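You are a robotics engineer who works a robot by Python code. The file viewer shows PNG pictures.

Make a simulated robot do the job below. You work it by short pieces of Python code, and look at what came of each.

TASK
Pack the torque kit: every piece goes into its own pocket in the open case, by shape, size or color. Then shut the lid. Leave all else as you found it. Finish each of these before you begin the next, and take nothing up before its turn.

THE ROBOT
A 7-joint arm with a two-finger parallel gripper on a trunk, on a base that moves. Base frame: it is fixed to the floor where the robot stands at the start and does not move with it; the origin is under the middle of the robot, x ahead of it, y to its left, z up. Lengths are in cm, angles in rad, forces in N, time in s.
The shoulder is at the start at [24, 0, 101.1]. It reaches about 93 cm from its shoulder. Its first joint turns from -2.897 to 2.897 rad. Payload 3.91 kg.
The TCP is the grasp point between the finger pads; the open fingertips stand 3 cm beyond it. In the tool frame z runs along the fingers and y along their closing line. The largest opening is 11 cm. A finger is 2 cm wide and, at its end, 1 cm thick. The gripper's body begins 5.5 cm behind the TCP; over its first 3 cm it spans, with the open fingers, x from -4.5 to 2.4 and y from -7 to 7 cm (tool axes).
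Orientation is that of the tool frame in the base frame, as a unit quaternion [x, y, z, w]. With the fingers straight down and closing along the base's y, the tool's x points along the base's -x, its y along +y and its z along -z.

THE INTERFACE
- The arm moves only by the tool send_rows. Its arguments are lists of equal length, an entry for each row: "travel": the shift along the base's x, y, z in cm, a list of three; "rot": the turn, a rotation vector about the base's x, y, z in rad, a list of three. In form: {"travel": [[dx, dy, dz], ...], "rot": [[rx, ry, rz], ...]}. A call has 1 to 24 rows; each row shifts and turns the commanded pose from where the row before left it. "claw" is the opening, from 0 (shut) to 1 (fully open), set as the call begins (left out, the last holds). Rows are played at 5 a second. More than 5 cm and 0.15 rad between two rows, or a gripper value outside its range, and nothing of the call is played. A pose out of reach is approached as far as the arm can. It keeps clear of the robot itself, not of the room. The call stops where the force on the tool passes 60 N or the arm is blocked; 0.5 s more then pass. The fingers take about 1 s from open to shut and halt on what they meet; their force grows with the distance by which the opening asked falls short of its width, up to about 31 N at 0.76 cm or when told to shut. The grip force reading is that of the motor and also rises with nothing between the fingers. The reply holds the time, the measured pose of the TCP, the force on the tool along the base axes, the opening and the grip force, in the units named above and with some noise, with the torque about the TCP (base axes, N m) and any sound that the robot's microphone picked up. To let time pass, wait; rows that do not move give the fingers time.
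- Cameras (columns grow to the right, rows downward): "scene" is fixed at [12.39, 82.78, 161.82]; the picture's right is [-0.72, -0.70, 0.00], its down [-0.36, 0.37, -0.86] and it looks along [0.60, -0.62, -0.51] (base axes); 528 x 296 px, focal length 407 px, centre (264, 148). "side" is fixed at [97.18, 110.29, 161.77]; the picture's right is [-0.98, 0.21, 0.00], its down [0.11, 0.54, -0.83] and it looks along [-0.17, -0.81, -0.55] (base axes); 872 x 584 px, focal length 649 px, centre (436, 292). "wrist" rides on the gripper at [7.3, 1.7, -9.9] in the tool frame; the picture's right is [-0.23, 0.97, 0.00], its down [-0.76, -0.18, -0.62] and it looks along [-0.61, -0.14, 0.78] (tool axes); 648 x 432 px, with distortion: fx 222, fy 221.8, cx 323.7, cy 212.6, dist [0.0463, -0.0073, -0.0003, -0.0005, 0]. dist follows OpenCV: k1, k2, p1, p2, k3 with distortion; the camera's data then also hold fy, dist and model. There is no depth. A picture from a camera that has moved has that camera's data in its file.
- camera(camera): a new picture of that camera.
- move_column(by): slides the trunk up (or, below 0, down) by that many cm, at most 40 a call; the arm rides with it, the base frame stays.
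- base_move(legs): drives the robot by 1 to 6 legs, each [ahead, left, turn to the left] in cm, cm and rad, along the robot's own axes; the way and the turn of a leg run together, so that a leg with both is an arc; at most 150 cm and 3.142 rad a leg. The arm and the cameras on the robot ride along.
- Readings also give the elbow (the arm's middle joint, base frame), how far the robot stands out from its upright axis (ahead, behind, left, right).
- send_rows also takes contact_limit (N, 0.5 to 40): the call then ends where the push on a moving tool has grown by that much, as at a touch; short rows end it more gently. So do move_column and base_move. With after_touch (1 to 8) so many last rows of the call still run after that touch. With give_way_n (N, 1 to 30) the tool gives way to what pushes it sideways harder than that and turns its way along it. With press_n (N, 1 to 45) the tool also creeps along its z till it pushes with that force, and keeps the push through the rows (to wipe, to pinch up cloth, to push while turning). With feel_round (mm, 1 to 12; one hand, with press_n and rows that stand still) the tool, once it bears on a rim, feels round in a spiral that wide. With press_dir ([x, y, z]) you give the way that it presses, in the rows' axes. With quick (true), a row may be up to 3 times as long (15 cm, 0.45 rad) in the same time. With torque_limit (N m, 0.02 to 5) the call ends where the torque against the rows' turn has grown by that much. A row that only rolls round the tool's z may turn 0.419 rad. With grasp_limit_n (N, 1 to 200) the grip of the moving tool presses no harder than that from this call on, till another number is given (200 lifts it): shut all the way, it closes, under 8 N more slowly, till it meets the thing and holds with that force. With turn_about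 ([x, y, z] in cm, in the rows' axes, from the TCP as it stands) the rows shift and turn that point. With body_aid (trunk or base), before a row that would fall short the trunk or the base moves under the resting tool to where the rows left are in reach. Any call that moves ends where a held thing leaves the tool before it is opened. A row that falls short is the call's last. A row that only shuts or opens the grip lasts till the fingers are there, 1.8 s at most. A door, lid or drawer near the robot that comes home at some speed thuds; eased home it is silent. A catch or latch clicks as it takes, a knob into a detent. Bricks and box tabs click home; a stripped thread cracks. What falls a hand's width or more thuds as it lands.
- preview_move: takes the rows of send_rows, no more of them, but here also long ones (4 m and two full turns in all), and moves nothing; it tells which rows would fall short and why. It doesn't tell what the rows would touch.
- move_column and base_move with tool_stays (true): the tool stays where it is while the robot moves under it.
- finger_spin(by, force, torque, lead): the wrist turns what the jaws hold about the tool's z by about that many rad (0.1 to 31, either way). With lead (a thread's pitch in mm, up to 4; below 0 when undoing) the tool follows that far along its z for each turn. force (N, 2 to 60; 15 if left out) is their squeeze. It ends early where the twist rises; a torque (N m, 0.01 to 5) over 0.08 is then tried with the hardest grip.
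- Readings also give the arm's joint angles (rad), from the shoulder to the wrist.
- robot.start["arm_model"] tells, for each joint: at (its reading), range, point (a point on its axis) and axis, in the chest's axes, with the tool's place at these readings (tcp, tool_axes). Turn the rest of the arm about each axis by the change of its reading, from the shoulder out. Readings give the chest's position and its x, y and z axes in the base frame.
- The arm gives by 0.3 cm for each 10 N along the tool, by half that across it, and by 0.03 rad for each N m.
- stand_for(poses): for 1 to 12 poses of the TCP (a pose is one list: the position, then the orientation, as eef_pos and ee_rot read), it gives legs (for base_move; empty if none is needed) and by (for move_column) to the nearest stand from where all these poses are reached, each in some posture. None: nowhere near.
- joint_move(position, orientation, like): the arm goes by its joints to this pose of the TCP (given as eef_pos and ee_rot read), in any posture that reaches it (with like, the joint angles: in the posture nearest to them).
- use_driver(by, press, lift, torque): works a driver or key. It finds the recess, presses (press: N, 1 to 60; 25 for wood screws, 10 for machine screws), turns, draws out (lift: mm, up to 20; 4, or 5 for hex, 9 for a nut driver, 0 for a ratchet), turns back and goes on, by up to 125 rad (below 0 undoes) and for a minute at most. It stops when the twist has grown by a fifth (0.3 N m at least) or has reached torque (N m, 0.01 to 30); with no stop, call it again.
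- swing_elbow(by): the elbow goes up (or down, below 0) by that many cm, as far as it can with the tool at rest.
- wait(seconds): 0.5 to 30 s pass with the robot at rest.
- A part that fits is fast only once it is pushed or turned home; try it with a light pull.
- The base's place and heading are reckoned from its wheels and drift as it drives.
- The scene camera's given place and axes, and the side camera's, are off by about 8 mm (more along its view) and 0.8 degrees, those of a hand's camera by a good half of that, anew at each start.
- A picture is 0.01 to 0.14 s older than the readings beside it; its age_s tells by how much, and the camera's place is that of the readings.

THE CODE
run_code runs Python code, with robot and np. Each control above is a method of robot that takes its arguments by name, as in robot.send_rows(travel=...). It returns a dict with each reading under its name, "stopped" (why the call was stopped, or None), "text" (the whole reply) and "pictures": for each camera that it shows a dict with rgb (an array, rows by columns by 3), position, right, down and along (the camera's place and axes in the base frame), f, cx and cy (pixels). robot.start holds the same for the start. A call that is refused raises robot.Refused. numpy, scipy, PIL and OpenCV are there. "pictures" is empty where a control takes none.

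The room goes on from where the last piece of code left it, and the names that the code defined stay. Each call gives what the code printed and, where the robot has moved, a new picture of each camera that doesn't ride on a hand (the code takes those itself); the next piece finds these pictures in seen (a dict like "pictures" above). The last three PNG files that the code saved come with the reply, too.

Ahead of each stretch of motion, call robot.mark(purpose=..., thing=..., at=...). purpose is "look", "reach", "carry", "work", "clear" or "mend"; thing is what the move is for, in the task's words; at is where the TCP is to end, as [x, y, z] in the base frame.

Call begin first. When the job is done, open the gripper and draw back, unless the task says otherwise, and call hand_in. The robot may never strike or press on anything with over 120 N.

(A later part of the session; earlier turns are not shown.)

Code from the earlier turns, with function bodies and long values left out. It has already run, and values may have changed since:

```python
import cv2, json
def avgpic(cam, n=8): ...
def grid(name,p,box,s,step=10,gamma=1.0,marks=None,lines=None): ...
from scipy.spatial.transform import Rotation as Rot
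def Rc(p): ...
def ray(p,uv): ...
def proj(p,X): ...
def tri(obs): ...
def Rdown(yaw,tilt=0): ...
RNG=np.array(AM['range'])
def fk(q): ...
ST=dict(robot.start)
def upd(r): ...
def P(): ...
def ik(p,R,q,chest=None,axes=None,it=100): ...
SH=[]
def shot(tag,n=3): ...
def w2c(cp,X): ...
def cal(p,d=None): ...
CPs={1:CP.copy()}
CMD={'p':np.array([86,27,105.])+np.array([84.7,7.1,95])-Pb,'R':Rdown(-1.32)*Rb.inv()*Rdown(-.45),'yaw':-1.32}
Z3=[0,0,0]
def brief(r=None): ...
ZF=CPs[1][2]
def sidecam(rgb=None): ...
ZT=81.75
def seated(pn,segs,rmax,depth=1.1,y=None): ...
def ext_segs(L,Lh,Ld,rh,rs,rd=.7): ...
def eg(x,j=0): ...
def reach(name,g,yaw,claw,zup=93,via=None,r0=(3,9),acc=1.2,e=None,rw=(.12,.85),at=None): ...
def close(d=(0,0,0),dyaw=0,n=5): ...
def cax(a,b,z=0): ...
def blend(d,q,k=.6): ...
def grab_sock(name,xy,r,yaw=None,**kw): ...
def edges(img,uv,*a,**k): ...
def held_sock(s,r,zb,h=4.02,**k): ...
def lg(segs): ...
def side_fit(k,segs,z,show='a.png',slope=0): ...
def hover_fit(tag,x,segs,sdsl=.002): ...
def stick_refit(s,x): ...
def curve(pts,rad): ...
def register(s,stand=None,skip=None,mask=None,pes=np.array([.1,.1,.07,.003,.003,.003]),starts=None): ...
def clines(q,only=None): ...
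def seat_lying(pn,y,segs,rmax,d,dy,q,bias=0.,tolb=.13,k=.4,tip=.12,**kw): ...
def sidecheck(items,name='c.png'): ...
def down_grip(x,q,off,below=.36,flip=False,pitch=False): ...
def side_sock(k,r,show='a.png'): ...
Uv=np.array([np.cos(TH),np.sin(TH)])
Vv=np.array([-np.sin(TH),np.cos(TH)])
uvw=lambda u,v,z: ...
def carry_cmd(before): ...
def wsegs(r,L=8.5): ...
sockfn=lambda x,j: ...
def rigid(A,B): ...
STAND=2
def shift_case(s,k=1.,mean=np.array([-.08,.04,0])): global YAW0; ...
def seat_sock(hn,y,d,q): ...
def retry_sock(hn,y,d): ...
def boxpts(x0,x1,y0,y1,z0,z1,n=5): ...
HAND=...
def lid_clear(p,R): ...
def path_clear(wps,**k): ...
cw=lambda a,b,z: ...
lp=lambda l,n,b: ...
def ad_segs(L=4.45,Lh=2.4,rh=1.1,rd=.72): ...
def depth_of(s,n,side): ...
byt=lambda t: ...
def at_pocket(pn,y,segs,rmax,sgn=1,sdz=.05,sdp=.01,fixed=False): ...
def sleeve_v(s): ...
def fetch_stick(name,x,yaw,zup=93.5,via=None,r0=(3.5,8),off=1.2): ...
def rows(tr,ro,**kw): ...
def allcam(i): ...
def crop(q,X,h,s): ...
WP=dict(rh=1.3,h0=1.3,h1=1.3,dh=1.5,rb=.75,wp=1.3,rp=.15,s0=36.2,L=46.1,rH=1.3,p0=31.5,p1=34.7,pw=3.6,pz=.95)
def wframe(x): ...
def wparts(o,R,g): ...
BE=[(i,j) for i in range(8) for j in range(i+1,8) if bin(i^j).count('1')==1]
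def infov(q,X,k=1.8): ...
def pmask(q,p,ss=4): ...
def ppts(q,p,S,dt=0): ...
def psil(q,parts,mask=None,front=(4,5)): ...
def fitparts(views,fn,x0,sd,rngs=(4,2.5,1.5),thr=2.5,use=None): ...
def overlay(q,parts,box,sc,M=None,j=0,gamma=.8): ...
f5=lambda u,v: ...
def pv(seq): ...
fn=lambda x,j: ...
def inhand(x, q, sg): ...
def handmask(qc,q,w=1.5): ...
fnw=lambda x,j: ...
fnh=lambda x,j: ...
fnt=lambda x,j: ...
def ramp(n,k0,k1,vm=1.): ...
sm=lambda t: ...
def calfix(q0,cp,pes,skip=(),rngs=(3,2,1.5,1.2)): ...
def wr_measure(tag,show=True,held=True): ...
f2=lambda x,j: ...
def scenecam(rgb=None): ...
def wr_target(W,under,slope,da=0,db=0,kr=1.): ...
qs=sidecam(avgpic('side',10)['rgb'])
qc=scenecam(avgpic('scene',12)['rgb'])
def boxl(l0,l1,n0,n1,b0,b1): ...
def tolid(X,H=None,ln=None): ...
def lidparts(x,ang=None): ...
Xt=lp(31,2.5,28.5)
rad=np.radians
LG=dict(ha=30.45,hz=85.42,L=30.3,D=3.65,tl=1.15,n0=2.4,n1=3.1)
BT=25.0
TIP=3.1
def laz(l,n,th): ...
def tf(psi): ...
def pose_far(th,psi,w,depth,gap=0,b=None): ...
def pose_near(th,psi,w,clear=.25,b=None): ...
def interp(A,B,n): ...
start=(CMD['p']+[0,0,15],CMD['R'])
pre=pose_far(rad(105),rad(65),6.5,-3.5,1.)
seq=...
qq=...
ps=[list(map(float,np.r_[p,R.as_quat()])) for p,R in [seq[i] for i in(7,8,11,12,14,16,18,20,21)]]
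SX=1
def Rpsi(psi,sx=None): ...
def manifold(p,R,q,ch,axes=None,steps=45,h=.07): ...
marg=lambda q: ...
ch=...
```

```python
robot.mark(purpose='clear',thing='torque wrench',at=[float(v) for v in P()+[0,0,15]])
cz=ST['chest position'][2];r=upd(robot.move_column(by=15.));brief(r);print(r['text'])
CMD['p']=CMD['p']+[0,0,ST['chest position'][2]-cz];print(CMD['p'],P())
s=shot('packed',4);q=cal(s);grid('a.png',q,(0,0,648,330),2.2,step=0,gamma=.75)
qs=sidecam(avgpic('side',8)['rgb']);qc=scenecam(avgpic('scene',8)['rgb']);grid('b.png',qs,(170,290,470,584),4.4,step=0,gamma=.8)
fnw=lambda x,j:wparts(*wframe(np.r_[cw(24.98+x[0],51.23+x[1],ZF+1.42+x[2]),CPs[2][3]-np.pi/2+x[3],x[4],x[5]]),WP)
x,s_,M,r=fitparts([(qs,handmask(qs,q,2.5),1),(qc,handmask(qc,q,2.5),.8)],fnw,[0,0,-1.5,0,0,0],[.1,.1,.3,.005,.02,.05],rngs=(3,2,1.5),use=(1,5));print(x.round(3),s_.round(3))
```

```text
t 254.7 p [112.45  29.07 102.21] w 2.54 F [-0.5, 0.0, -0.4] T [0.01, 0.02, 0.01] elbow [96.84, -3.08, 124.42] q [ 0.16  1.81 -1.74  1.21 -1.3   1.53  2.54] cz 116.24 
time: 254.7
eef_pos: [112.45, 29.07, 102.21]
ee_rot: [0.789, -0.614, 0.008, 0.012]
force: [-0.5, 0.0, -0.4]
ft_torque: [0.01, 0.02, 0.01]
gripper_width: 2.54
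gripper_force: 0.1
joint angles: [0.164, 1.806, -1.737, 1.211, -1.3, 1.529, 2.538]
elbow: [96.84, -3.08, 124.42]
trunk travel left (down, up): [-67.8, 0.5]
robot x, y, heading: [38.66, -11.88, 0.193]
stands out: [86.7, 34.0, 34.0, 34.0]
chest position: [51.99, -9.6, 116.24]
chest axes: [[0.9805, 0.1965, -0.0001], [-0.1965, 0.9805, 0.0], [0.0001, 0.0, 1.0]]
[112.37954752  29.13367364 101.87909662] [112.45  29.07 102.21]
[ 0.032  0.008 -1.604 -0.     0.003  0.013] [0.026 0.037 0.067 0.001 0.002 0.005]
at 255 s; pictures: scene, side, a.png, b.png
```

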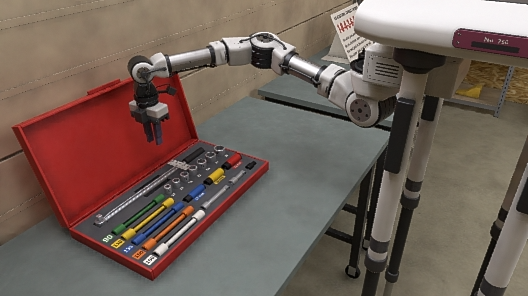

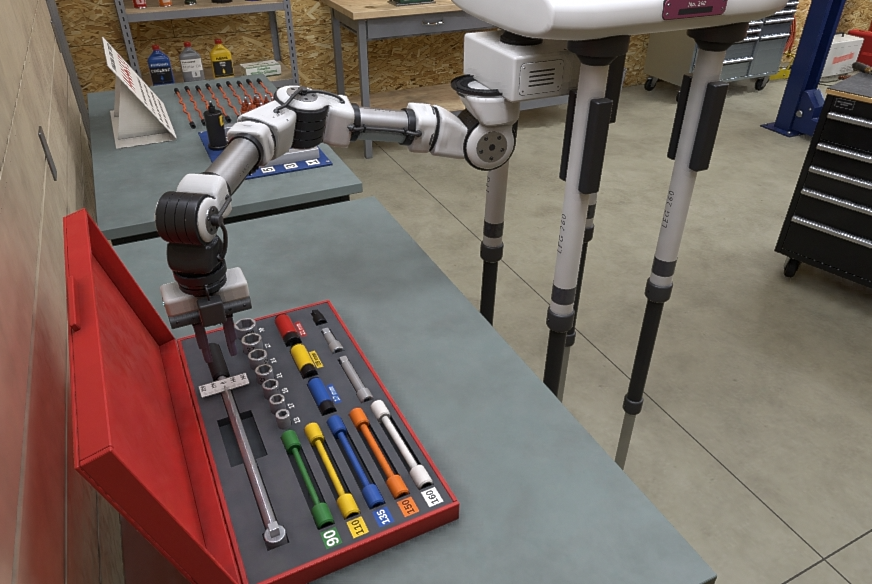

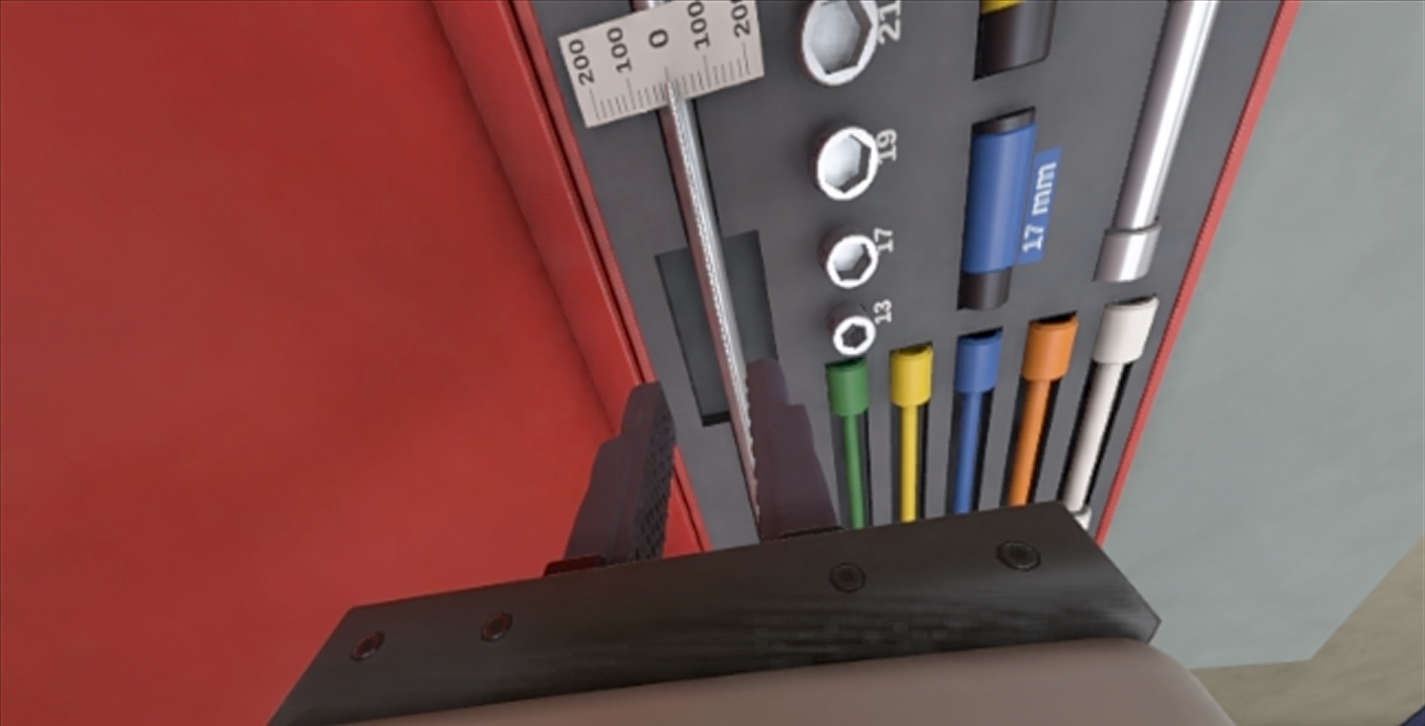

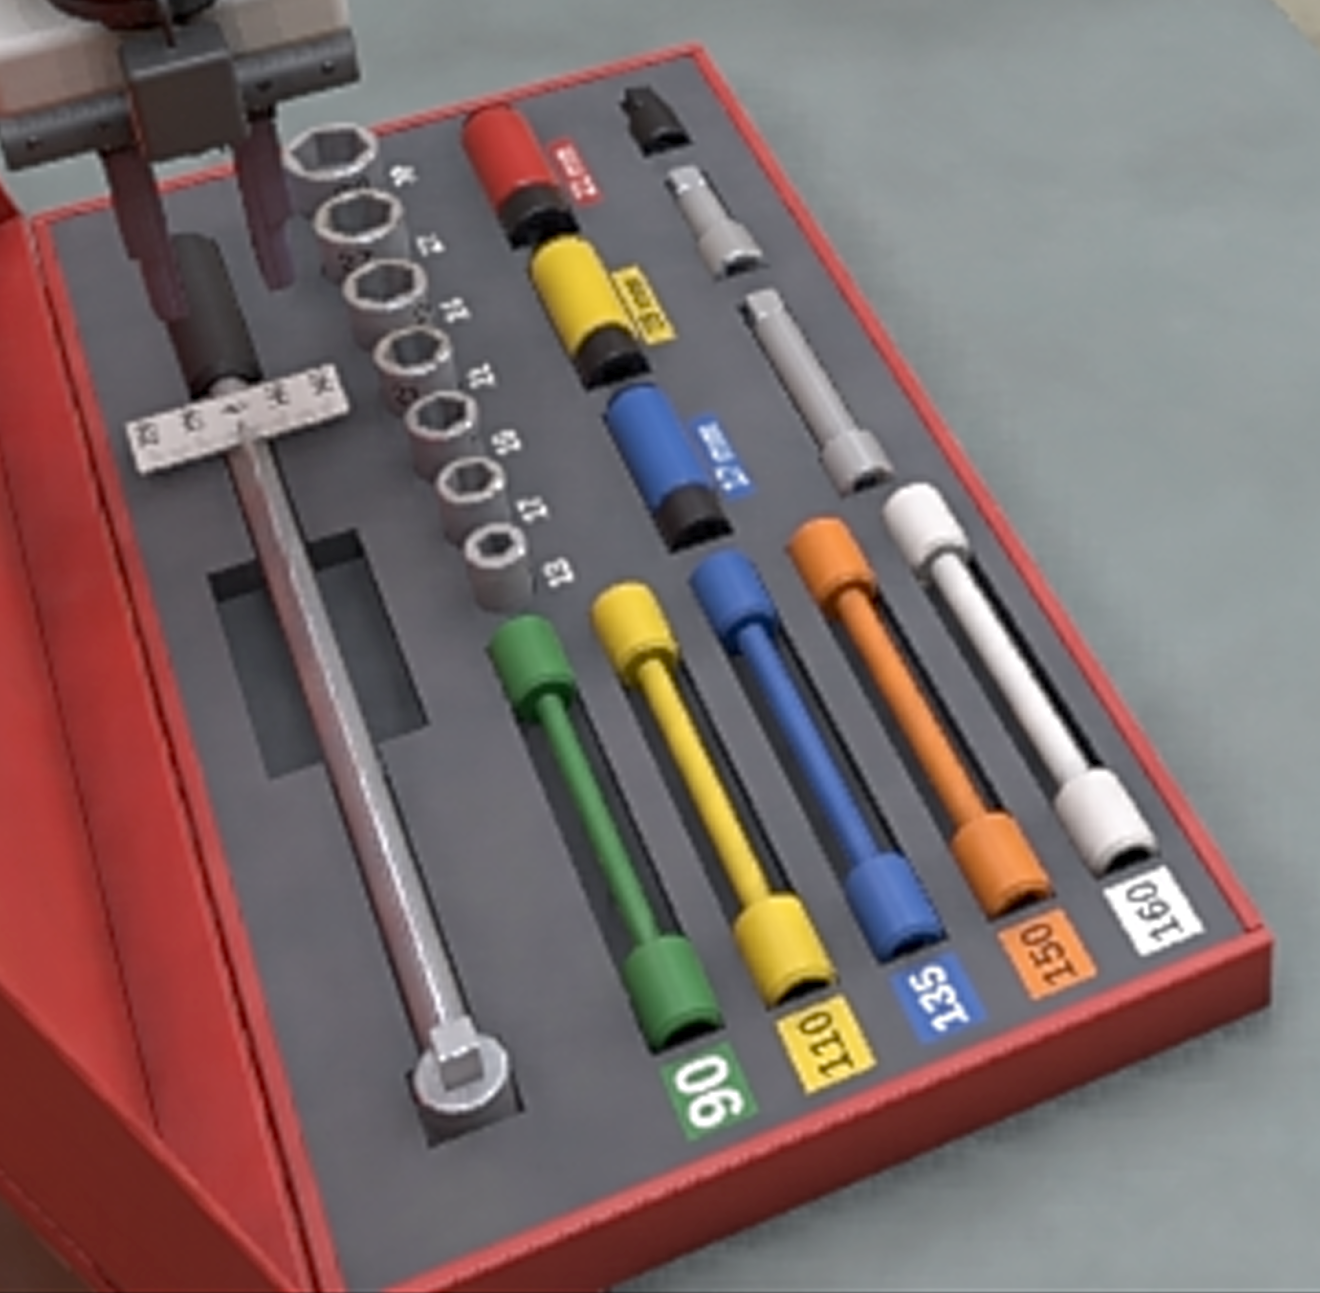

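```python
CMD['p'][2]=102.1
EB=np.r_[cax(0,1)[:2],0]
def torows(seq,p=None,R=None):
    p=CMD['p'] if p is None else p;R=CMD['R'] if R is None else R;tr=[];ro=[]
    for p2,R2 in seq:tr.append(list(map(float,p2-p)));ro.append(list(map(float,(R2*R.inv()).as_rotvec())));p,R=p2,R2
    return tr,ro
def upway(pre,psi,N=24):
    g=ramp(N,1.7,1.9);u=np.arange(N+1)/N;a0,b0=w2c(CPs[2],CMD['p']);a1,b1=w2c(CPs[2],pre[0]);y0=CMD['yaw'];y1=CPs[2][3]-np.pi/2;E0=(Rdown(y0).inv()*CMD['R']).as_rotvec();out=[]
    for k in range(1,N+1):
        a=a0+(a1-a0)*sm((u[k]-.3)/.7);z=CMD['p'][2]+(pre[0][2]-CMD['p'][2])*sm(u[k]/.85)+1.0*np.sin(np.pi*np.clip((u[k]-.5)/.5,0,1))**2
        R=Rot.from_rotvec(-EB*(np.pi/2-psi)*sm(u[k]))*Rdown(y0+(y1-y0)*g[k])*Rot.from_rotvec(E0*(1-g[k]));out.append((cw(a,b0+(b1-b0)*sm(u[k]),z),R))
    print('end mismatch',(out[-1][1]*pre[1].inv()).magnitude());return out
for BT in(25.,28.5):
  for pe_ in(45,52,60):
    pre=pose_far(rad(105),rad(65),6,-3.,1.);up=upway(pre,rad(65))
    seq=up[3::4]+[pose_far(rad(105),rad(65),6,1.3,.3)]+[pose_far(rad(a),rad(b),6,1.) for a,b in((100,71),(94,79),(87,86))]+[pose_near(rad(a),rad(a+pe_*max(0,(75-a)/75)**1.15),1.5 if a>60 else 6) for a in(80,72,64,56,48,40,32,24,16,8,0,-3)]
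    tr,ro=torows(seq);print(BT,pe_,len(tr),robot.preview_move(travel=tr,rot=ro)['text'])
```

```text
end mismatch 2.0396099332657778e-16
25.0 45 22 every row is in reach
end mismatch 2.0396099332657778e-16
25.0 52 22 every row is in reach
end mismatch 2.0396099332657778e-16
25.0 60 22 every row is in reach
end mismatch 2.0396099332657778e-16
28.5 45 22 every row is in reach
end mismatch 2.0396099332657778e-16
28.5 52 22 every row is in reach
end mismatch 2.0396099332657778e-16
28.5 60 22 every row is in reach
at 255 s; pictures: scene, side
```

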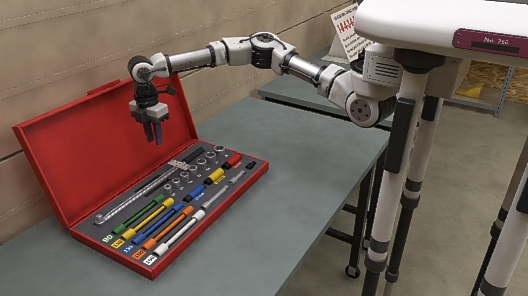

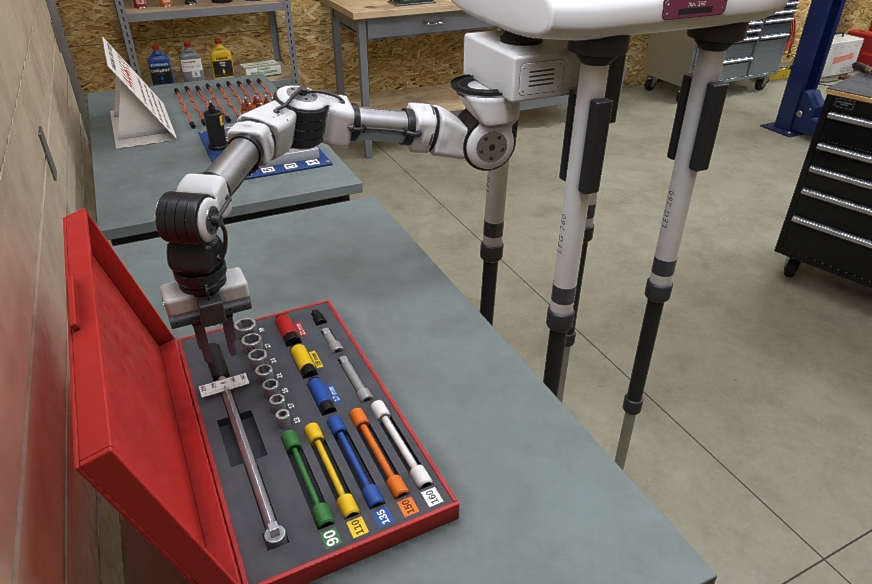

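```python
BT=28.5;W0=6.
def fingers(w):
    pts=[]
    for sg in(-1,1):
        for z,th in[(3.15,1.),(2.3,1.),(1.5,1.8),(0,2.),(-2.5,2.2),(-5.5,2.3)]:
            pts+=[(x,sg*(w/2+y),z) for x in(-1,1) for y in(0,th/2,th)]
    return np.array(pts)
def lidcl(p,R,th,w):
    X=R.apply(np.r_[fingers(w),HAND[HAND[:,2]<-5]])+p;ab=w2c(CPs[STAND],X);da=ab[:,0]-LG['ha'];dz=X[:,2]-LG['hz'];l=-da*np.cos(th)+dz*np.sin(th);n=da*np.sin(th)+dz*np.cos(th);o=[]
    for l0,l1,n0,n1,b0,b1 in[(0,LG['L'],0,LG['D'],0,57.3),(LG['L'],LG['L']+LG['tl'],LG['n0'],LG['n1'],22.5,34.5)]:
        D=np.c_[np.maximum(l0-l,l-l1),np.maximum(n0-n,n-n1),np.maximum(b0-ab[:,1],ab[:,1]-b1)];o.append((np.linalg.norm(np.maximum(D,0),axis=1)+np.minimum(D.max(1),0)).min())
    return min(o),141-(X[:,:2]@Uv[:2]).max(),X[:,2].min()-ZT
pre=pose_far(rad(105),rad(65),W0,-2.2,1.);up=upway(pre,rad(65));tr,ro=torows(up)
cl=np.array([lidcl(p,R,rad(105),W0) for p,R in up]);print(cl[:,0].round(1),cl[:,1].min(),np.linalg.norm(ro,axis=1).max(),np.linalg.norm(tr,axis=1).max())
t=robot.preview_move(travel=tr,rot=ro)['text'];print(t)
assert 'every row' in t and cl[:,0].min()>1.5 and np.linalg.norm(ro,axis=1).max()<.15
robot.mark(purpose='reach',thing='lid',at=[float(v) for v in pose_far(rad(105),rad(65),W0,1.2,.2)[0]])
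r=rows(tr,ro,claw=W0/11);brief(r);print(CMD['p'],cal(shot('lid pre',5))['t'])
s=SH[-1];q=cal(s)
def lidlines(q,th,g=None):
    g=LG if g is None else g;L=[]
    def pt(l,n,b):return cw(g['ha']-l*np.cos(th)+n*np.sin(th),b,g['hz']+l*np.sin(th)+n*np.cos(th))
    for l0,l1,n0,n1,b0,b1 in[(0,g['L'],0,g['D'],0.1,57.25),(g['L'],g['L']+g['tl'],g['n0'],g['n1'],22.5,34.5)]:
        X=np.array([pt(l,n,b) for l in(l0,l1) for n in(n0,n1) for b in(b0,b1)])
        for i,j in BE:
            Y=np.linspace(X[i],X[j],40);Y=Y[infov(q,Y,2.)]
            if len(Y)>1:L.append(proj(q,Y))
    return L
grid('a.png',q,(150,0,500,270),4,step=0,gamma=.8,lines=lidlines(q,rad(105)));grid('b.png',q,(150,0,500,270),4,step=10,gamma=.8)
```

```text
end mismatch 2.0396099332657778e-16
[4.2 4.1 4.3 4.6 5.1 5.9 6.5 6.5 6.9 7.6 7.7 7.5 6.4 5.2 4.  2.9 2.5 2.7 2.8 3.  2.6 2.3 2.2 2.1] 7.500012800334474 0.14225103190046526 1.678935792834525
every row is in reach
t 259.9 p [124.12  33.65 119.19] w 5.98 F [-0.5, 0.0, 0.0] T [-0.02, -0.02, 0.02] elbow [93.69, 4.62, 128.45] q [-0.06  1.92 -1.63  0.7  -1.58  1.47 -0.86] cz 116.25 
[124.1212328   33.71646684 118.95422294] [124.33496426  33.69499493 119.09438897]
at 260 s; pictures: scene, side, a.png, b.png
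```

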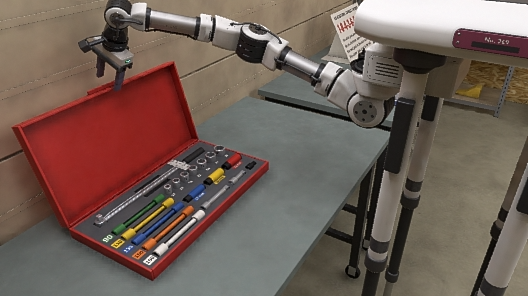

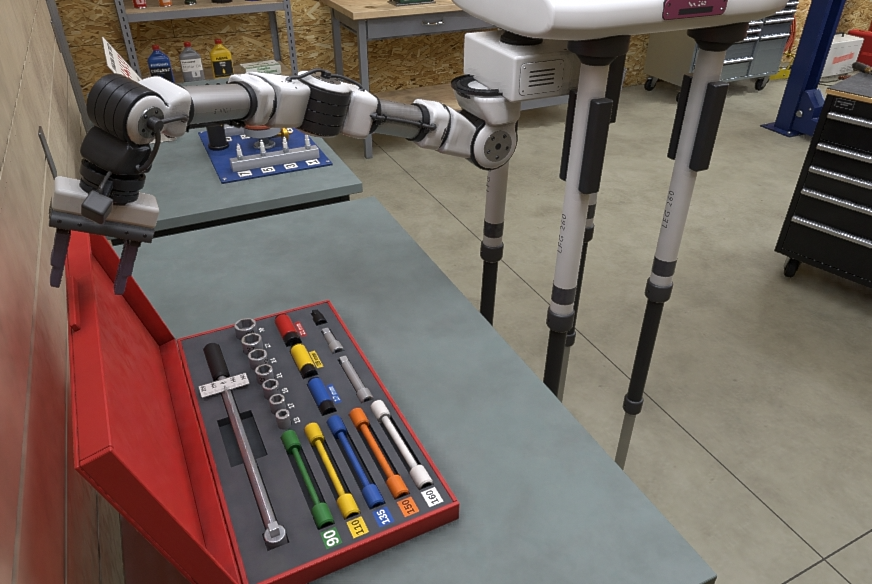

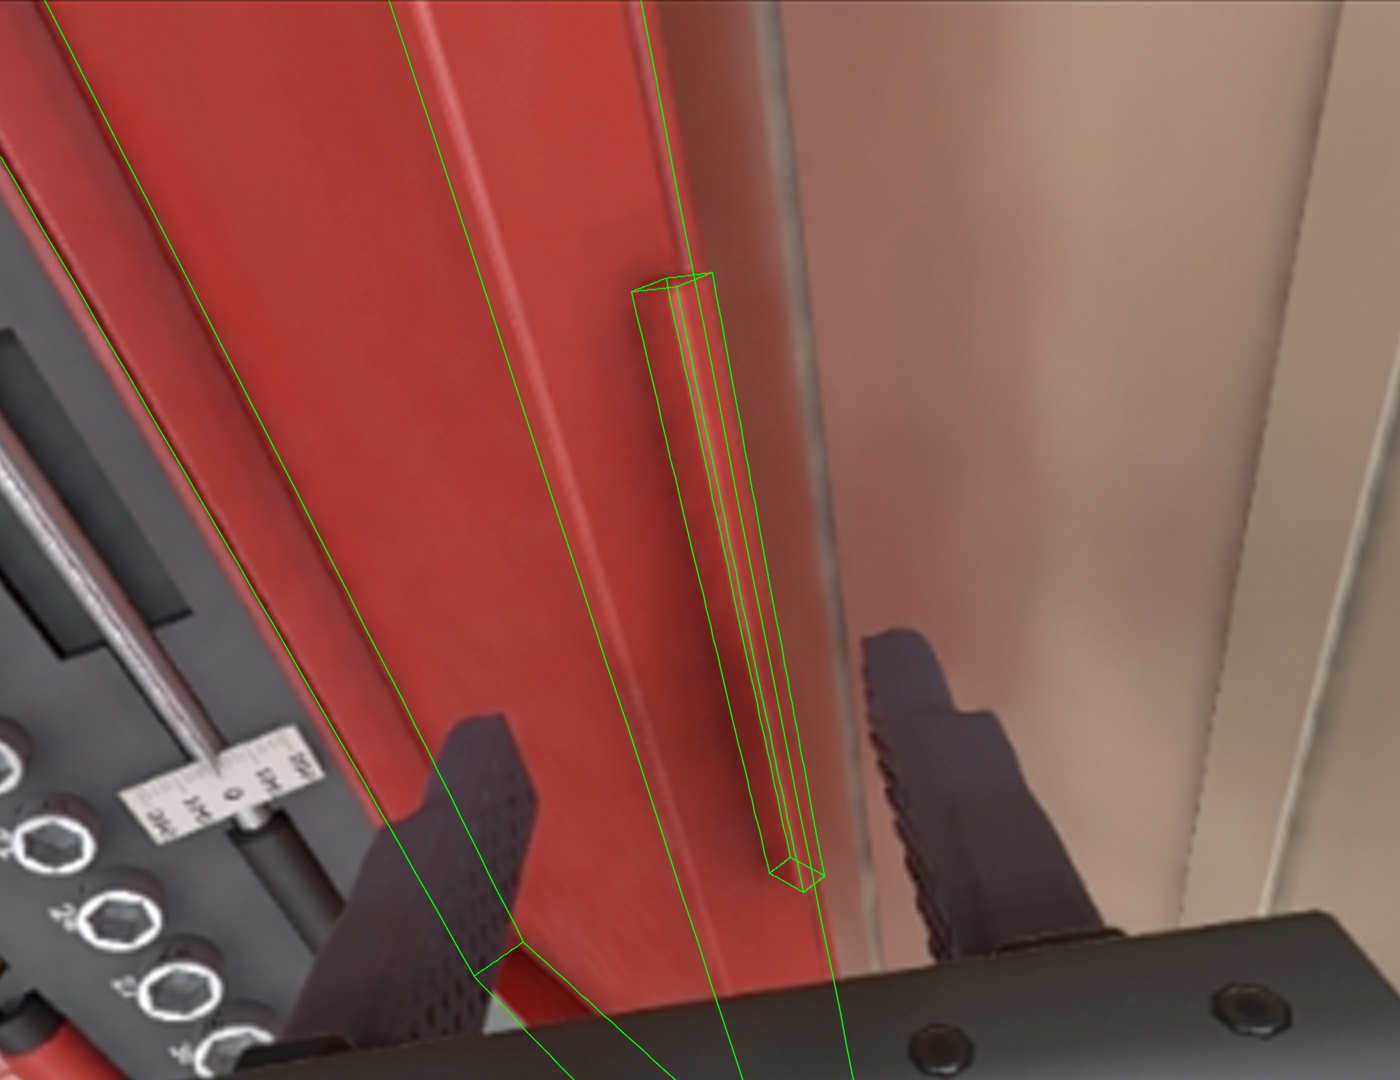

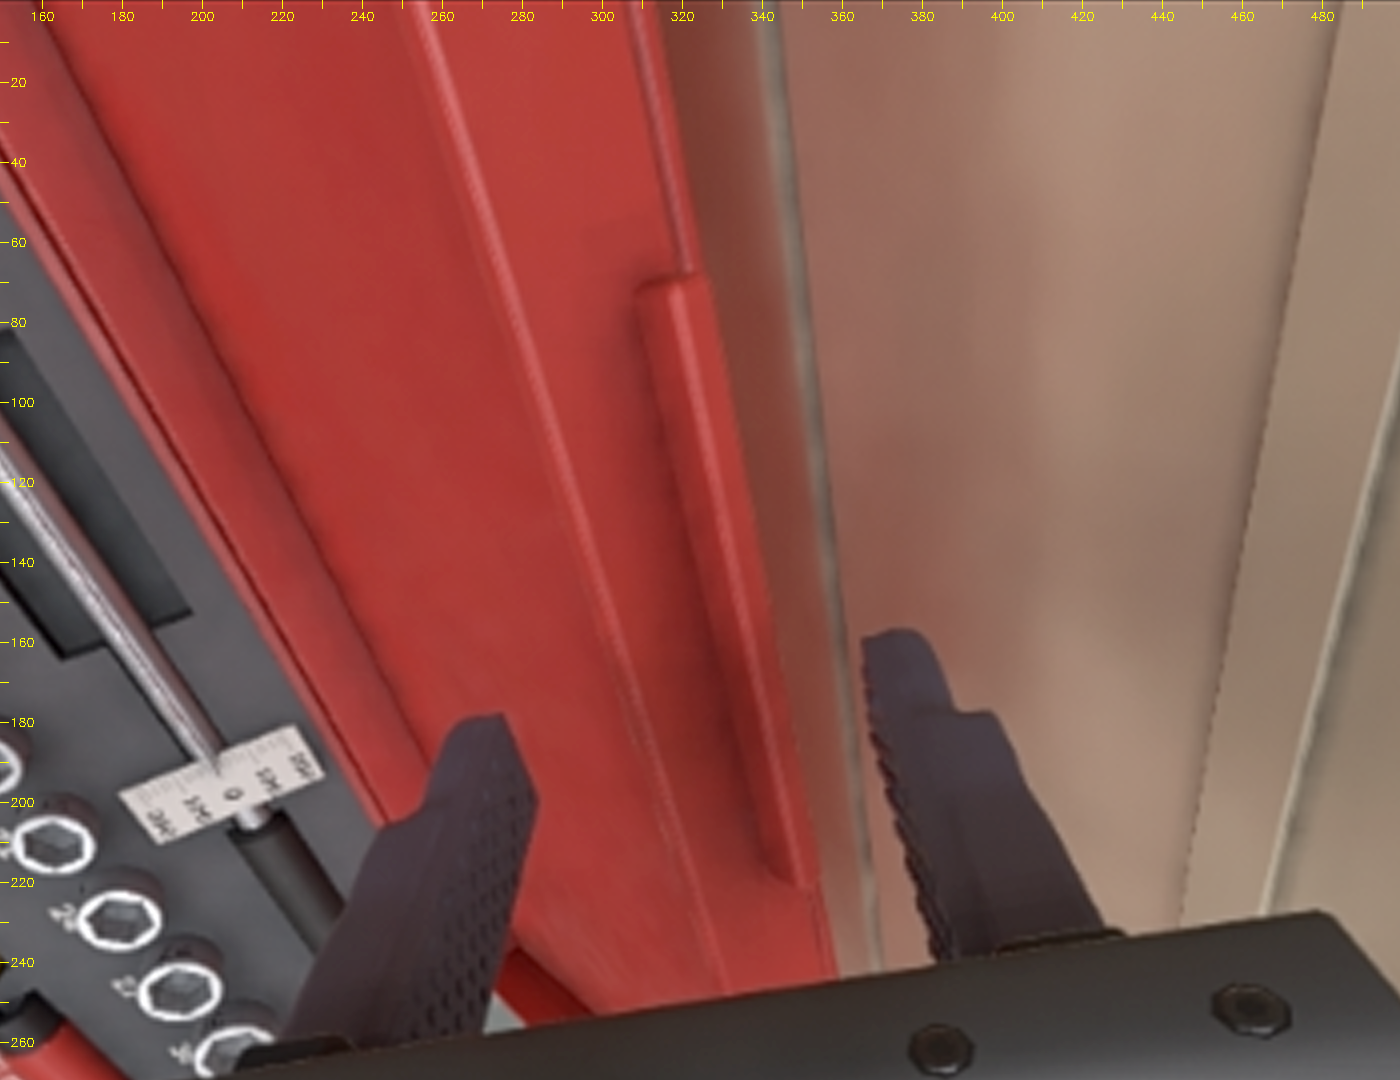

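```python
def strip(q,b0,b1,box,fixed,val,sc=60):
    # average image along b on the plane (fixed='z' or 'a')
    bs=np.linspace(b0,b1,40);ts=np.arange(box[0],box[1],.02)
    X=np.array([[cw(t,b,val) if fixed=='z' else cw(val,b,t) for t in ts] for b in bs]);uv=proj(q,X.reshape(-1,3)).reshape(len(bs),len(ts),2).astype(np.float32)
    im=cv2.remap(q['rgb'].astype(np.float32),uv[...,0],uv[...,1],cv2.INTER_CUBIC).mean(0);return ts,im
def peaks(ts,im,thr=1.):
    g=np.linalg.norm(im[4:]-im[:-4],axis=1)/4;t=ts[2:-2];return [(round(float(t[i]),2),round(float(g[i]),1),(im[min(i+6,len(im)-1)]).round().astype(int).tolist()) for i in range(1,len(g)-1) if g[i]>=g[i-1] and g[i]>g[i+1] and g[i]>thr]
tags={s['tag']:i for i,s in enumerate(SH)}
for tag,b0,b1,box in[('yellow in',40,50,(-1.5,1.5)),('st_white rim',43,50,(-1.5,1.5)),('st_orange rim',42,50,(-1.5,1.5)),('packed',25,40,(-1.5,1.5)),('wrench hover',42,50,(-4.5,1.5)),('wrench held2',46,53,(-4.5,1.5)),('packed',20,30,(28.5,32.5)),('wrench over',21,28,(28.5,32.5)),('yellow in',40,48,(28.5,32.5)),('lid pre',20,35,(28.5,31.5))]:
    q_=allcam(tags[tag]);ts,im=strip(q_,b0,b1,box,'z',85.35);print(tag,'cam a,z',w2c(CPs[2],q_['position'])[0].round(1),q_['position'][2].round(1),peaks(ts,im))
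for nm,q_ in(('side',qs),('scene',qc)):
    ts,im=strip(q_,20,50,(-6,1.5),'z',85.35);print(nm,w2c(CPs[2],q_['position'])[0].round(1),q_['position'][2].round(1),peaks(ts,im,.5))
```

```text
yellow in cam a,z 16.4 98.8 [(0.18, 8.6, [185, 91, 90]), (0.76, 13.0, [96, 28, 27]), (0.98, 12.5, [95, 84, 88])]
st_white rim cam a,z 5.1 98.8 [(0.1, 7.9, [142, 64, 62]), (0.66, 12.2, [61, 19, 19]), (0.82, 11.3, [62, 58, 62])]
st_orange rim cam a,z 8.7 98.8 [(0.14, 8.5, [155, 68, 66]), (0.72, 12.8, [71, 21, 21]), (0.86, 12.2, [75, 66, 69])]
packed cam a,z 23.1 112.9 [(0.12, 6.6, [170, 87, 84]), (0.7, 13.1, [93, 33, 34]), (0.88, 9.4, [92, 75, 79])]
wrench hover cam a,z -7.3 98.4 [(-1.86, 1.7, [73, 76, 76]), (-1.58, 2.6, [56, 57, 57]), (-1.34, 6.4, [73, 27, 26]), (0.16, 9.2, [171, 60, 58]), (0.74, 10.9, [99, 68, 70]), (0.78, 11.0, [86, 72, 76])]
wrench held2 cam a,z -6.9 95.7 [(-1.86, 2.8, [51, 52, 51]), (-1.66, 6.3, [72, 26, 24]), (0.02, 8.2, [165, 58, 55]), (0.22, 1.4, [175, 60, 58]), (0.6, 12.3, [83, 69, 72])]
packed cam a,z 23.1 112.9 [(29.86, 6.4, [134, 57, 57]), (30.08, 1.5, [134, 54, 53]), (30.42, 11.0, [56, 4, 3]), (30.66, 8.2, [97, 25, 22]), (30.9, 7.3, [148, 55, 53]), (31.1, 6.0, [133, 33, 31])]
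wrench over cam a,z 21.6 102.9 [(29.7, 4.6, [93, 32, 31]), (29.82, 8.4, [128, 50, 49]), (30.0, 3.3, [119, 40, 38]), (30.36, 8.0, [51, 17, 16]), (30.64, 5.5, [78, 22, 20]), (30.98, 7.4, [136, 47, 45]), (31.22, 7.1, [132, 29, 26])]
yellow in cam a,z 16.4 98.8 [(29.54, 10.0, [120, 42, 41]), (29.64, 8.9, [157, 54, 53]), (29.72, 7.8, [176, 66, 65]), (29.92, 6.2, [170, 48, 45]), (30.32, 19.7, [50, 11, 6]), (30.58, 5.8, [87, 18, 15]), (30.68, 7.8, [114, 30, 27]), (31.18, 6.6, [148, 51, 49]), (31.34, 2.4, [151, 51, 49]), (31.5, 6.2, [135, 30, 27]), (31.62, 1.6, [129, 28, 25]), (31.74, 1.6, [123, 26, 24]), (31.84, 1.5, [119, 25, 23]), (31.96, 1.4, [113, 24, 22]), (32.06, 1.4, [109, 23, 21]), (32.16, 1.4, [104, 23, 20]), (32.28, 1.5, [99, 21, 19]), (32.38, 1.4, [94, 20, 18])]
lid pre cam a,z 35.2 129.4 [(29.88, 4.7, [138, 66, 67]), (30.38, 9.5, [100, 21, 20]), (30.64, 8.4, [143, 49, 47]), (30.92, 2.0, [153, 46, 43])]
side 30.2 161.5 [(0.14, 4.9, [177, 82, 81]), (0.62, 7.8, [130, 53, 55]), (0.84, 5.5, [107, 82, 88])]
scene -58.8 160.9 [(-3.7, 0.5, [87, 91, 90]), (-3.64, 0.5, [86, 90, 89]), (-2.38, 3.8, [84, 44, 42]), (-1.92, 1.0, [94, 28, 25]), (-0.48, 0.7, [115, 27, 24]), (-0.0, 4.6, [162, 60, 57]), (0.7, 2.8, [121, 70, 72])]
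at 260 s; pictures: none, as the robot has not moved
```

```python
LG.update(ha=30.48,hz=85.36,L=30.38,D=3.68,tl=1.1,n0=2.4,n1=3.0)
EL=np.array([.1,-.06,.12])
seq=[pose_far(rad(105),rad(65),W0,d_,g_) for d_,g_ in((-1.7,.95),(-.8,.8),(.1,.6),(.8,.35),(1.1,.05))]
g=ramp(12,2.5,2.5)[1:]
seq+=[pose_far(rad(105-18*k),rad(65+21*k),W0,1.1-.32*k) for k in g]
ths=[105]*5+list(105-18*g)
print([round(lidcl(p,R,rad(t_),W0)[0],2) for (p,R),t_ in zip(seq,ths)],min(lidcl(p,R,rad(t_),W0)[1] for (p,R),t_ in zip(seq,ths)))
tr,ro=torows([(p-EL,R) for p,R in seq]);t=robot.preview_move(travel=tr,rot=ro)['text'];print(t);assert 'every row' in t
robot.mark(purpose='work',thing='lid',at=[float(v) for v in seq[-1][0]])
r=rows(tr,ro,contact_limit=20);brief(r);print(seq[-1][0],r['stopped'])
def lidlook(tag,th0):
    s=shot(tag,4);q=cal(s);qs=sidecam(avgpic('side',5)['rgb']);qc=scenecam(avgpic('scene',5)['rgb'])
    def fn(x,j):
        th=x[0];pt=lambda l,n,b:cw(LG['ha']-l*np.cos(th)+n*np.sin(th),b,LG['hz']+l*np.sin(th)+n*np.cos(th))
        return [('b',np.array([pt(l,n,b) for l in(.1,LG['L']) for n in(.14,LG['D']) for b in(.12,57.28)]))]
    red=lambda im:(im[...,0].astype(int)>1.45*im[...,1])&(im[...,0].astype(int)>1.45*im[...,2])
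    ths=rad(th0+np.arange(-20,20.1,.5));Rm=[red(qs['rgb']),red(qc['rgb'])];sc=[]
    for th in ths:sc.append(sum(((2*r_-1)*pmask(c_,fn([th],0)[0],1)).sum() for r_,c_ in zip(Rm,(qs,qc))))
    th=ths[np.argmax(sc)];x,s_,M,r=fitparts([(qs,handmask(qs,q,ST['gripper_width']),1),(qc,handmask(qc,q,ST['gripper_width']),1)],fn,[th],[.03],rngs=(4,2.5,1.5));th=x[0]
    w=ST['gripper_width'];o=[]
    for sg in(-1,1):
        X=q['t']+q['Rm']@[0,sg*w/2,TIP];ab=w2c(CPs[2],X);da=ab[0]-LG['ha'];dz=X[2]-LG['hz'];o.append(np.round([-da*np.cos(th)+dz*np.sin(th)-LG['L'],da*np.sin(th)+dz*np.cos(th)],2).tolist())
    print('lid angle %.2f'%np.degrees(th),'rms %.2f'%r,'tips (off wall, n)',o,'tool',q['t'].round(2),'cmd',CMD['p'].round(2))
    grid('a.png',q,(200,0,480,260),4,step=0,gamma=.8,lines=lidlines(q,th));u=proj(qs,q['t']+q['Rm']@[0,0,2.5]).astype(int);grid('b.png',qs,(u[0]-60,u[1]-55,u[0]+60,u[1]+55),8,step=0,gamma=.75)
    return th,q,qs,qc
th,q,qs,qc=lidlook('lid up',87)
```

```text
[np.float64(1.87), np.float64(1.1), np.float64(0.62), np.float64(0.35), np.float64(0.23), np.float64(0.18), np.float64(0.16), np.float64(0.13), np.float64(0.1), np.float64(0.07), np.float64(0.05), np.float64(0.03), np.float64(0.02), np.float64(0.01), np.float64(0.0), np.float64(0.01), np.float64(0.01)] 6.880376172260355
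every row is in reach
t 265.9 p [115.48  31.32 119.14] w 5.98 F [2.3, 0.2, 0.6] T [0.01, -0.01, 0.03] elbow [93.81, 2.91, 129.42] q [-0.    1.94 -1.55  0.81 -1.37  1.78 -0.77] cz 116.25 
[115.53999401  31.5198944  119.0589448 ] None
lid angle 87.22 rms 0.88 tips (off wall, n) [[0.11, -3.18], [0.28, 2.8]] tool [115.44  31.5  118.98] cmd [115.44  31.58 118.94]
at 266 s; pictures: scene, side, a.png, b.png
```

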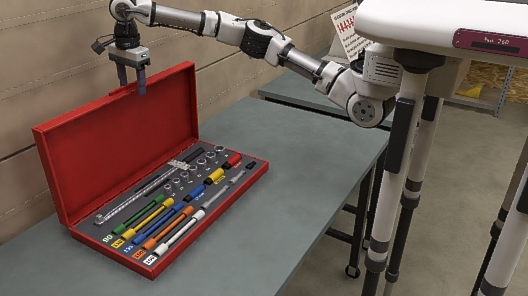

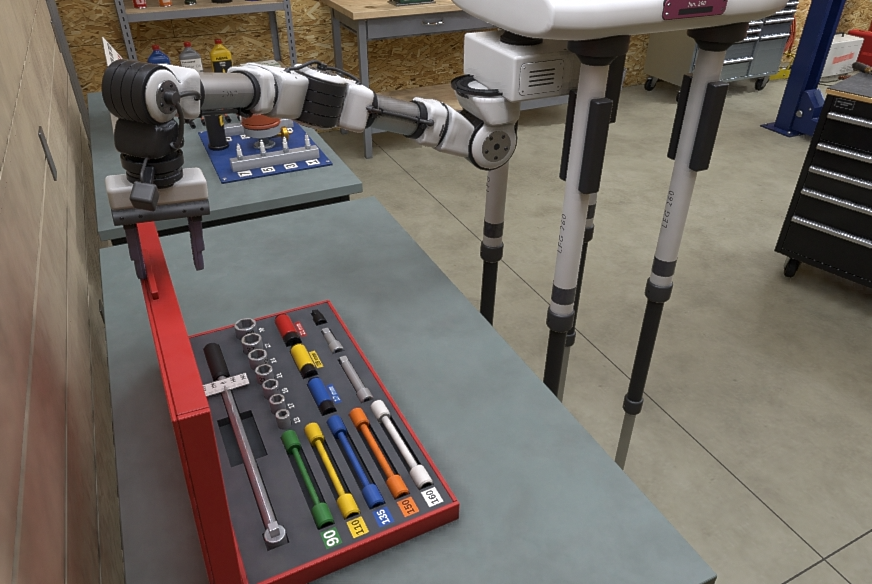

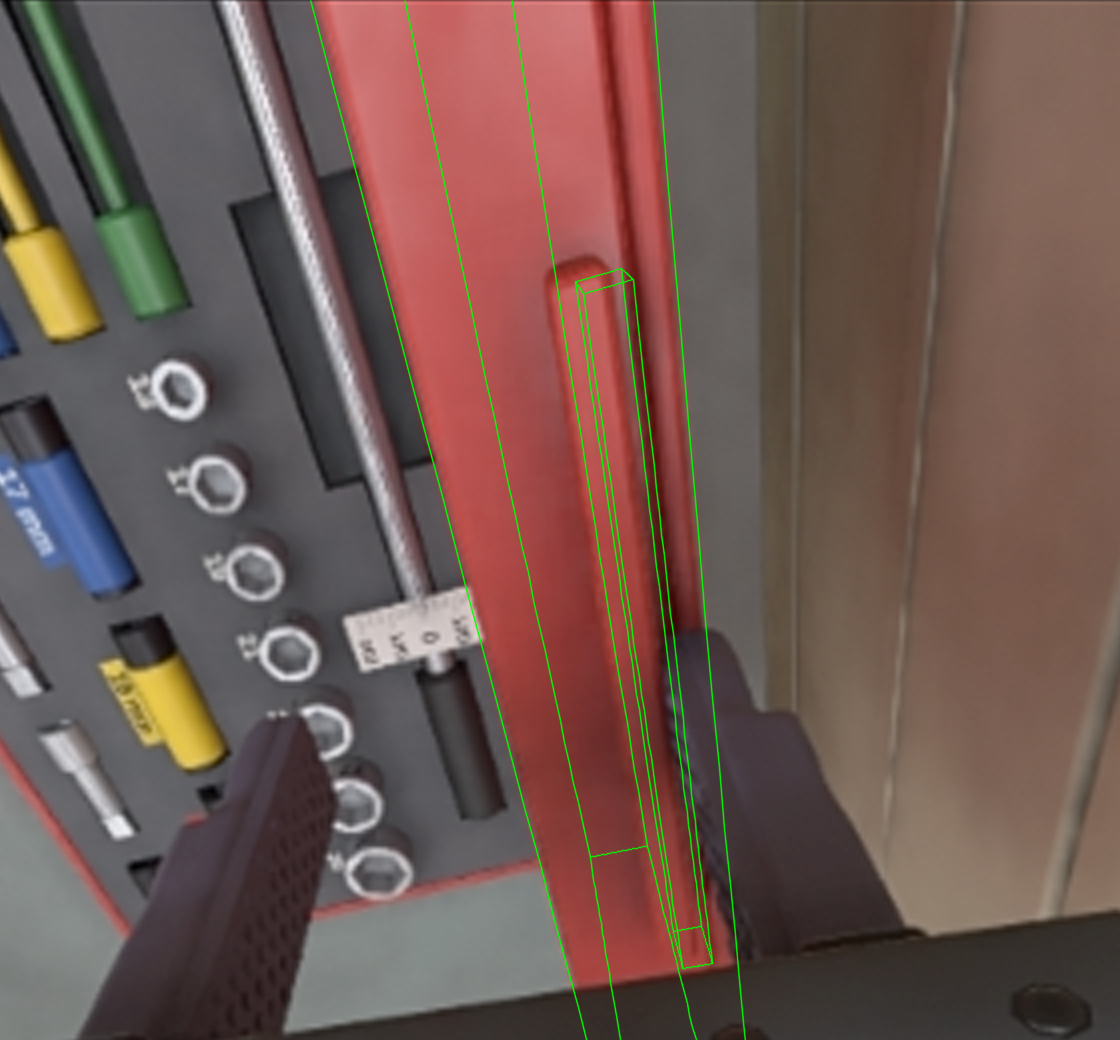

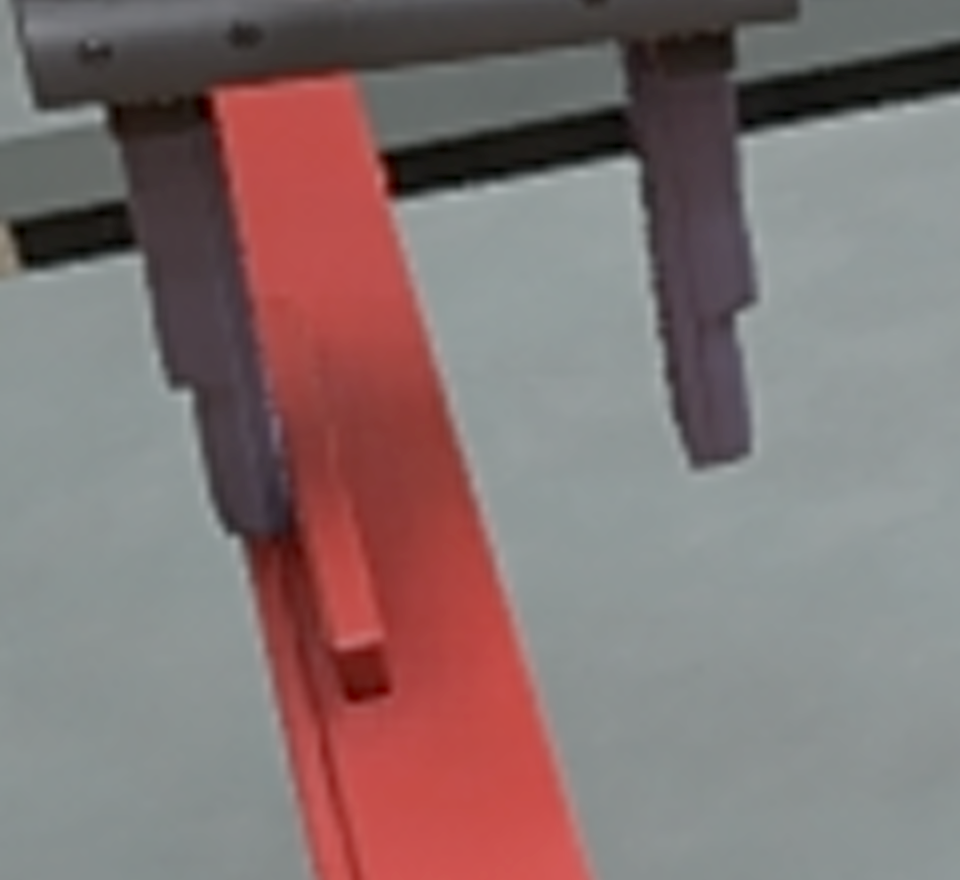

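```python
def inlid(X,th):
    ab=w2c(CPs[2],X);da=ab[...,0]-LG['ha'];dz=X[...,2]-LG['hz'];return np.stack([-da*np.cos(th)+dz*np.sin(th),da*np.sin(th)+dz*np.cos(th),ab[...,1]],-1)
def lray(q,uv,th):
    o=inlid(np.array(q['position']),th);return o,inlid(np.array(q['position'])+ray(q,np.array(uv,float)),th)-o
u=proj(qs,q['t']+q['Rm']@[0,0,2.5]).astype(int);f8=lambda a,b:(u[0]-60+(a+.5)/8-.5,u[1]-55+(b+.5)/8-.5)
for nm,p in[('top front',(385,642)),('top back',(332,648)),('base front',(390,695)),('base back',(345,703))]:
    o,d=lray(qs,f8(*p),th);print(nm,(o+d*(34.6-o[2])/d[2]).round(2),(o+d*(30.38-o[0])/d[0]).round(2))
qp=cal(SH[[i for i,s in enumerate(SH) if s['tag']=='lid pre'][0]])
def cross(A,B):
    (o1,d1),(o2,d2)=A,B;t=np.linalg.solve(np.c_[d1[:2],-d2[:2]],o2[:2]-o1[:2]);return (o1+t[0]*d1).round(2),(o2+t[1]*d2).round(2)
print('top front',cross(lray(qp,(319.5,72),rad(105)),lray(q,(336.5,69.6),th)))
print('base front',cross(lray(qp,(309,73),rad(105)),lray(q,(336.1,69.6),th)))
print('top back',cross(lray(qp,(326.5,70),rad(105)),lray(q,(350.4,66.5),th)))
print('rim corner',cross(lray(qp,(254.5,0),rad(105)),lray(q,(279,0),th)))
print('panel corner',cross(lray(qp,(313,0),rad(105)),lray(q,(363,0),th)))
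q2=register(SH[-1]);print(inlid(q2['t']+q2['Rm']@[0,3,TIP],th),inlid(q2['t']+q2['Rm']@[0,-3,TIP],th))
# fingertips as seen from the side camera
for nm,p in[('near tip inner',(692,467)),('far tip',(275,540))]:
    o,d=lray(qs,f8(*p),th);print(nm,(o+d*(29.4-o[2])/d[2]).round(2))
```

```text
top front [31.49  2.01 34.6 ] [30.38  1.97 32.73]
top back [31.56  2.76 34.6 ] [30.38  2.74 32.6 ]
base front [30.54  2.1  34.6 ] [30.38  2.1  34.34]
base back [30.55  2.75 34.6 ] [30.38  2.75 34.32]
top front (array([32.06,  1.98, 34.53]), array([32.06,  1.98, 34.8 ]))
base front (array([31.01,  2.01, 34.53]), array([31.01,  2.01, 34.68]))
top back (array([31.88,  2.63, 34.47]), array([31.88,  2.63, 34.74]))
rim corner (array([30.78,  0.11, 37.89]), array([30.78,  0.11, 37.61]))
panel corner (array([30.57,  3.65, 37.48]), array([30.57,  3.65, 36.8 ]))
reg n 117 nb 19 rms px 0.52 pe [ 0.089 -0.025  0.004  0.001 -0.002  0.001] tool [115.56  31.49 118.98] err [ 0.12 -0.09  0.04] [ 0.0024 -0.0086 -0.0063]
[30.6557183   2.92890421 28.44785834] [30.47409666 -3.06822834 28.48547111]
near tip inner [30.6  -3.28 29.4 ]
far tip [30.67  3.19 29.4 ]
at 266 s; pictures: none, as the robot has not moved
```

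```python
LG.update(L=30.45,tl=1.03,n0=2.07,n1=2.73);W1=1.5
r=rows([[0,0,.2],Z3,Z3],[Z3]*3,claw=W1/11);brief(r)
th,q,qs,qc=lidlook('lid fork',83)
q2=register(SH[-1]);print(inlid(q2['t']+q2['Rm']@[0,.75,TIP],th),inlid(q2['t']+q2['Rm']@[0,-.75,TIP],th))
```

```text
t 266.9 p [115.45  31.38 119.34] w 1.53 F [0.3, 0.5, -1.4] T [-0.01, -0.02, 0.01] elbow [93.85, 3.06, 129.35] q [-0.01  1.94 -1.55  0.8  -1.37  1.78 -0.78] cz 116.25 
   | ['mean force: [-0.19, -0.12, 0.07]']
lid angle 82.98 rms 0.79 tips (off wall, n) [[0.28, 1.36], [0.21, 2.89]] tool [115.5   31.38 119.17] cmd [115.44  31.58 119.14]
reg n 62 nb 15 rms px 0.55 pe [-0.046  0.029 -0.047  0.001 -0.001 -0.   ] tool [115.46  31.42 119.12] err [ 0.02 -0.16 -0.02] [ 0.0021 -0.0081 -0.007 ]
[30.60610452  2.84557108 28.41791149] [30.67259597  1.34708241 28.42842687]
at 267 s; pictures: scene, side, a.png, b.png
```

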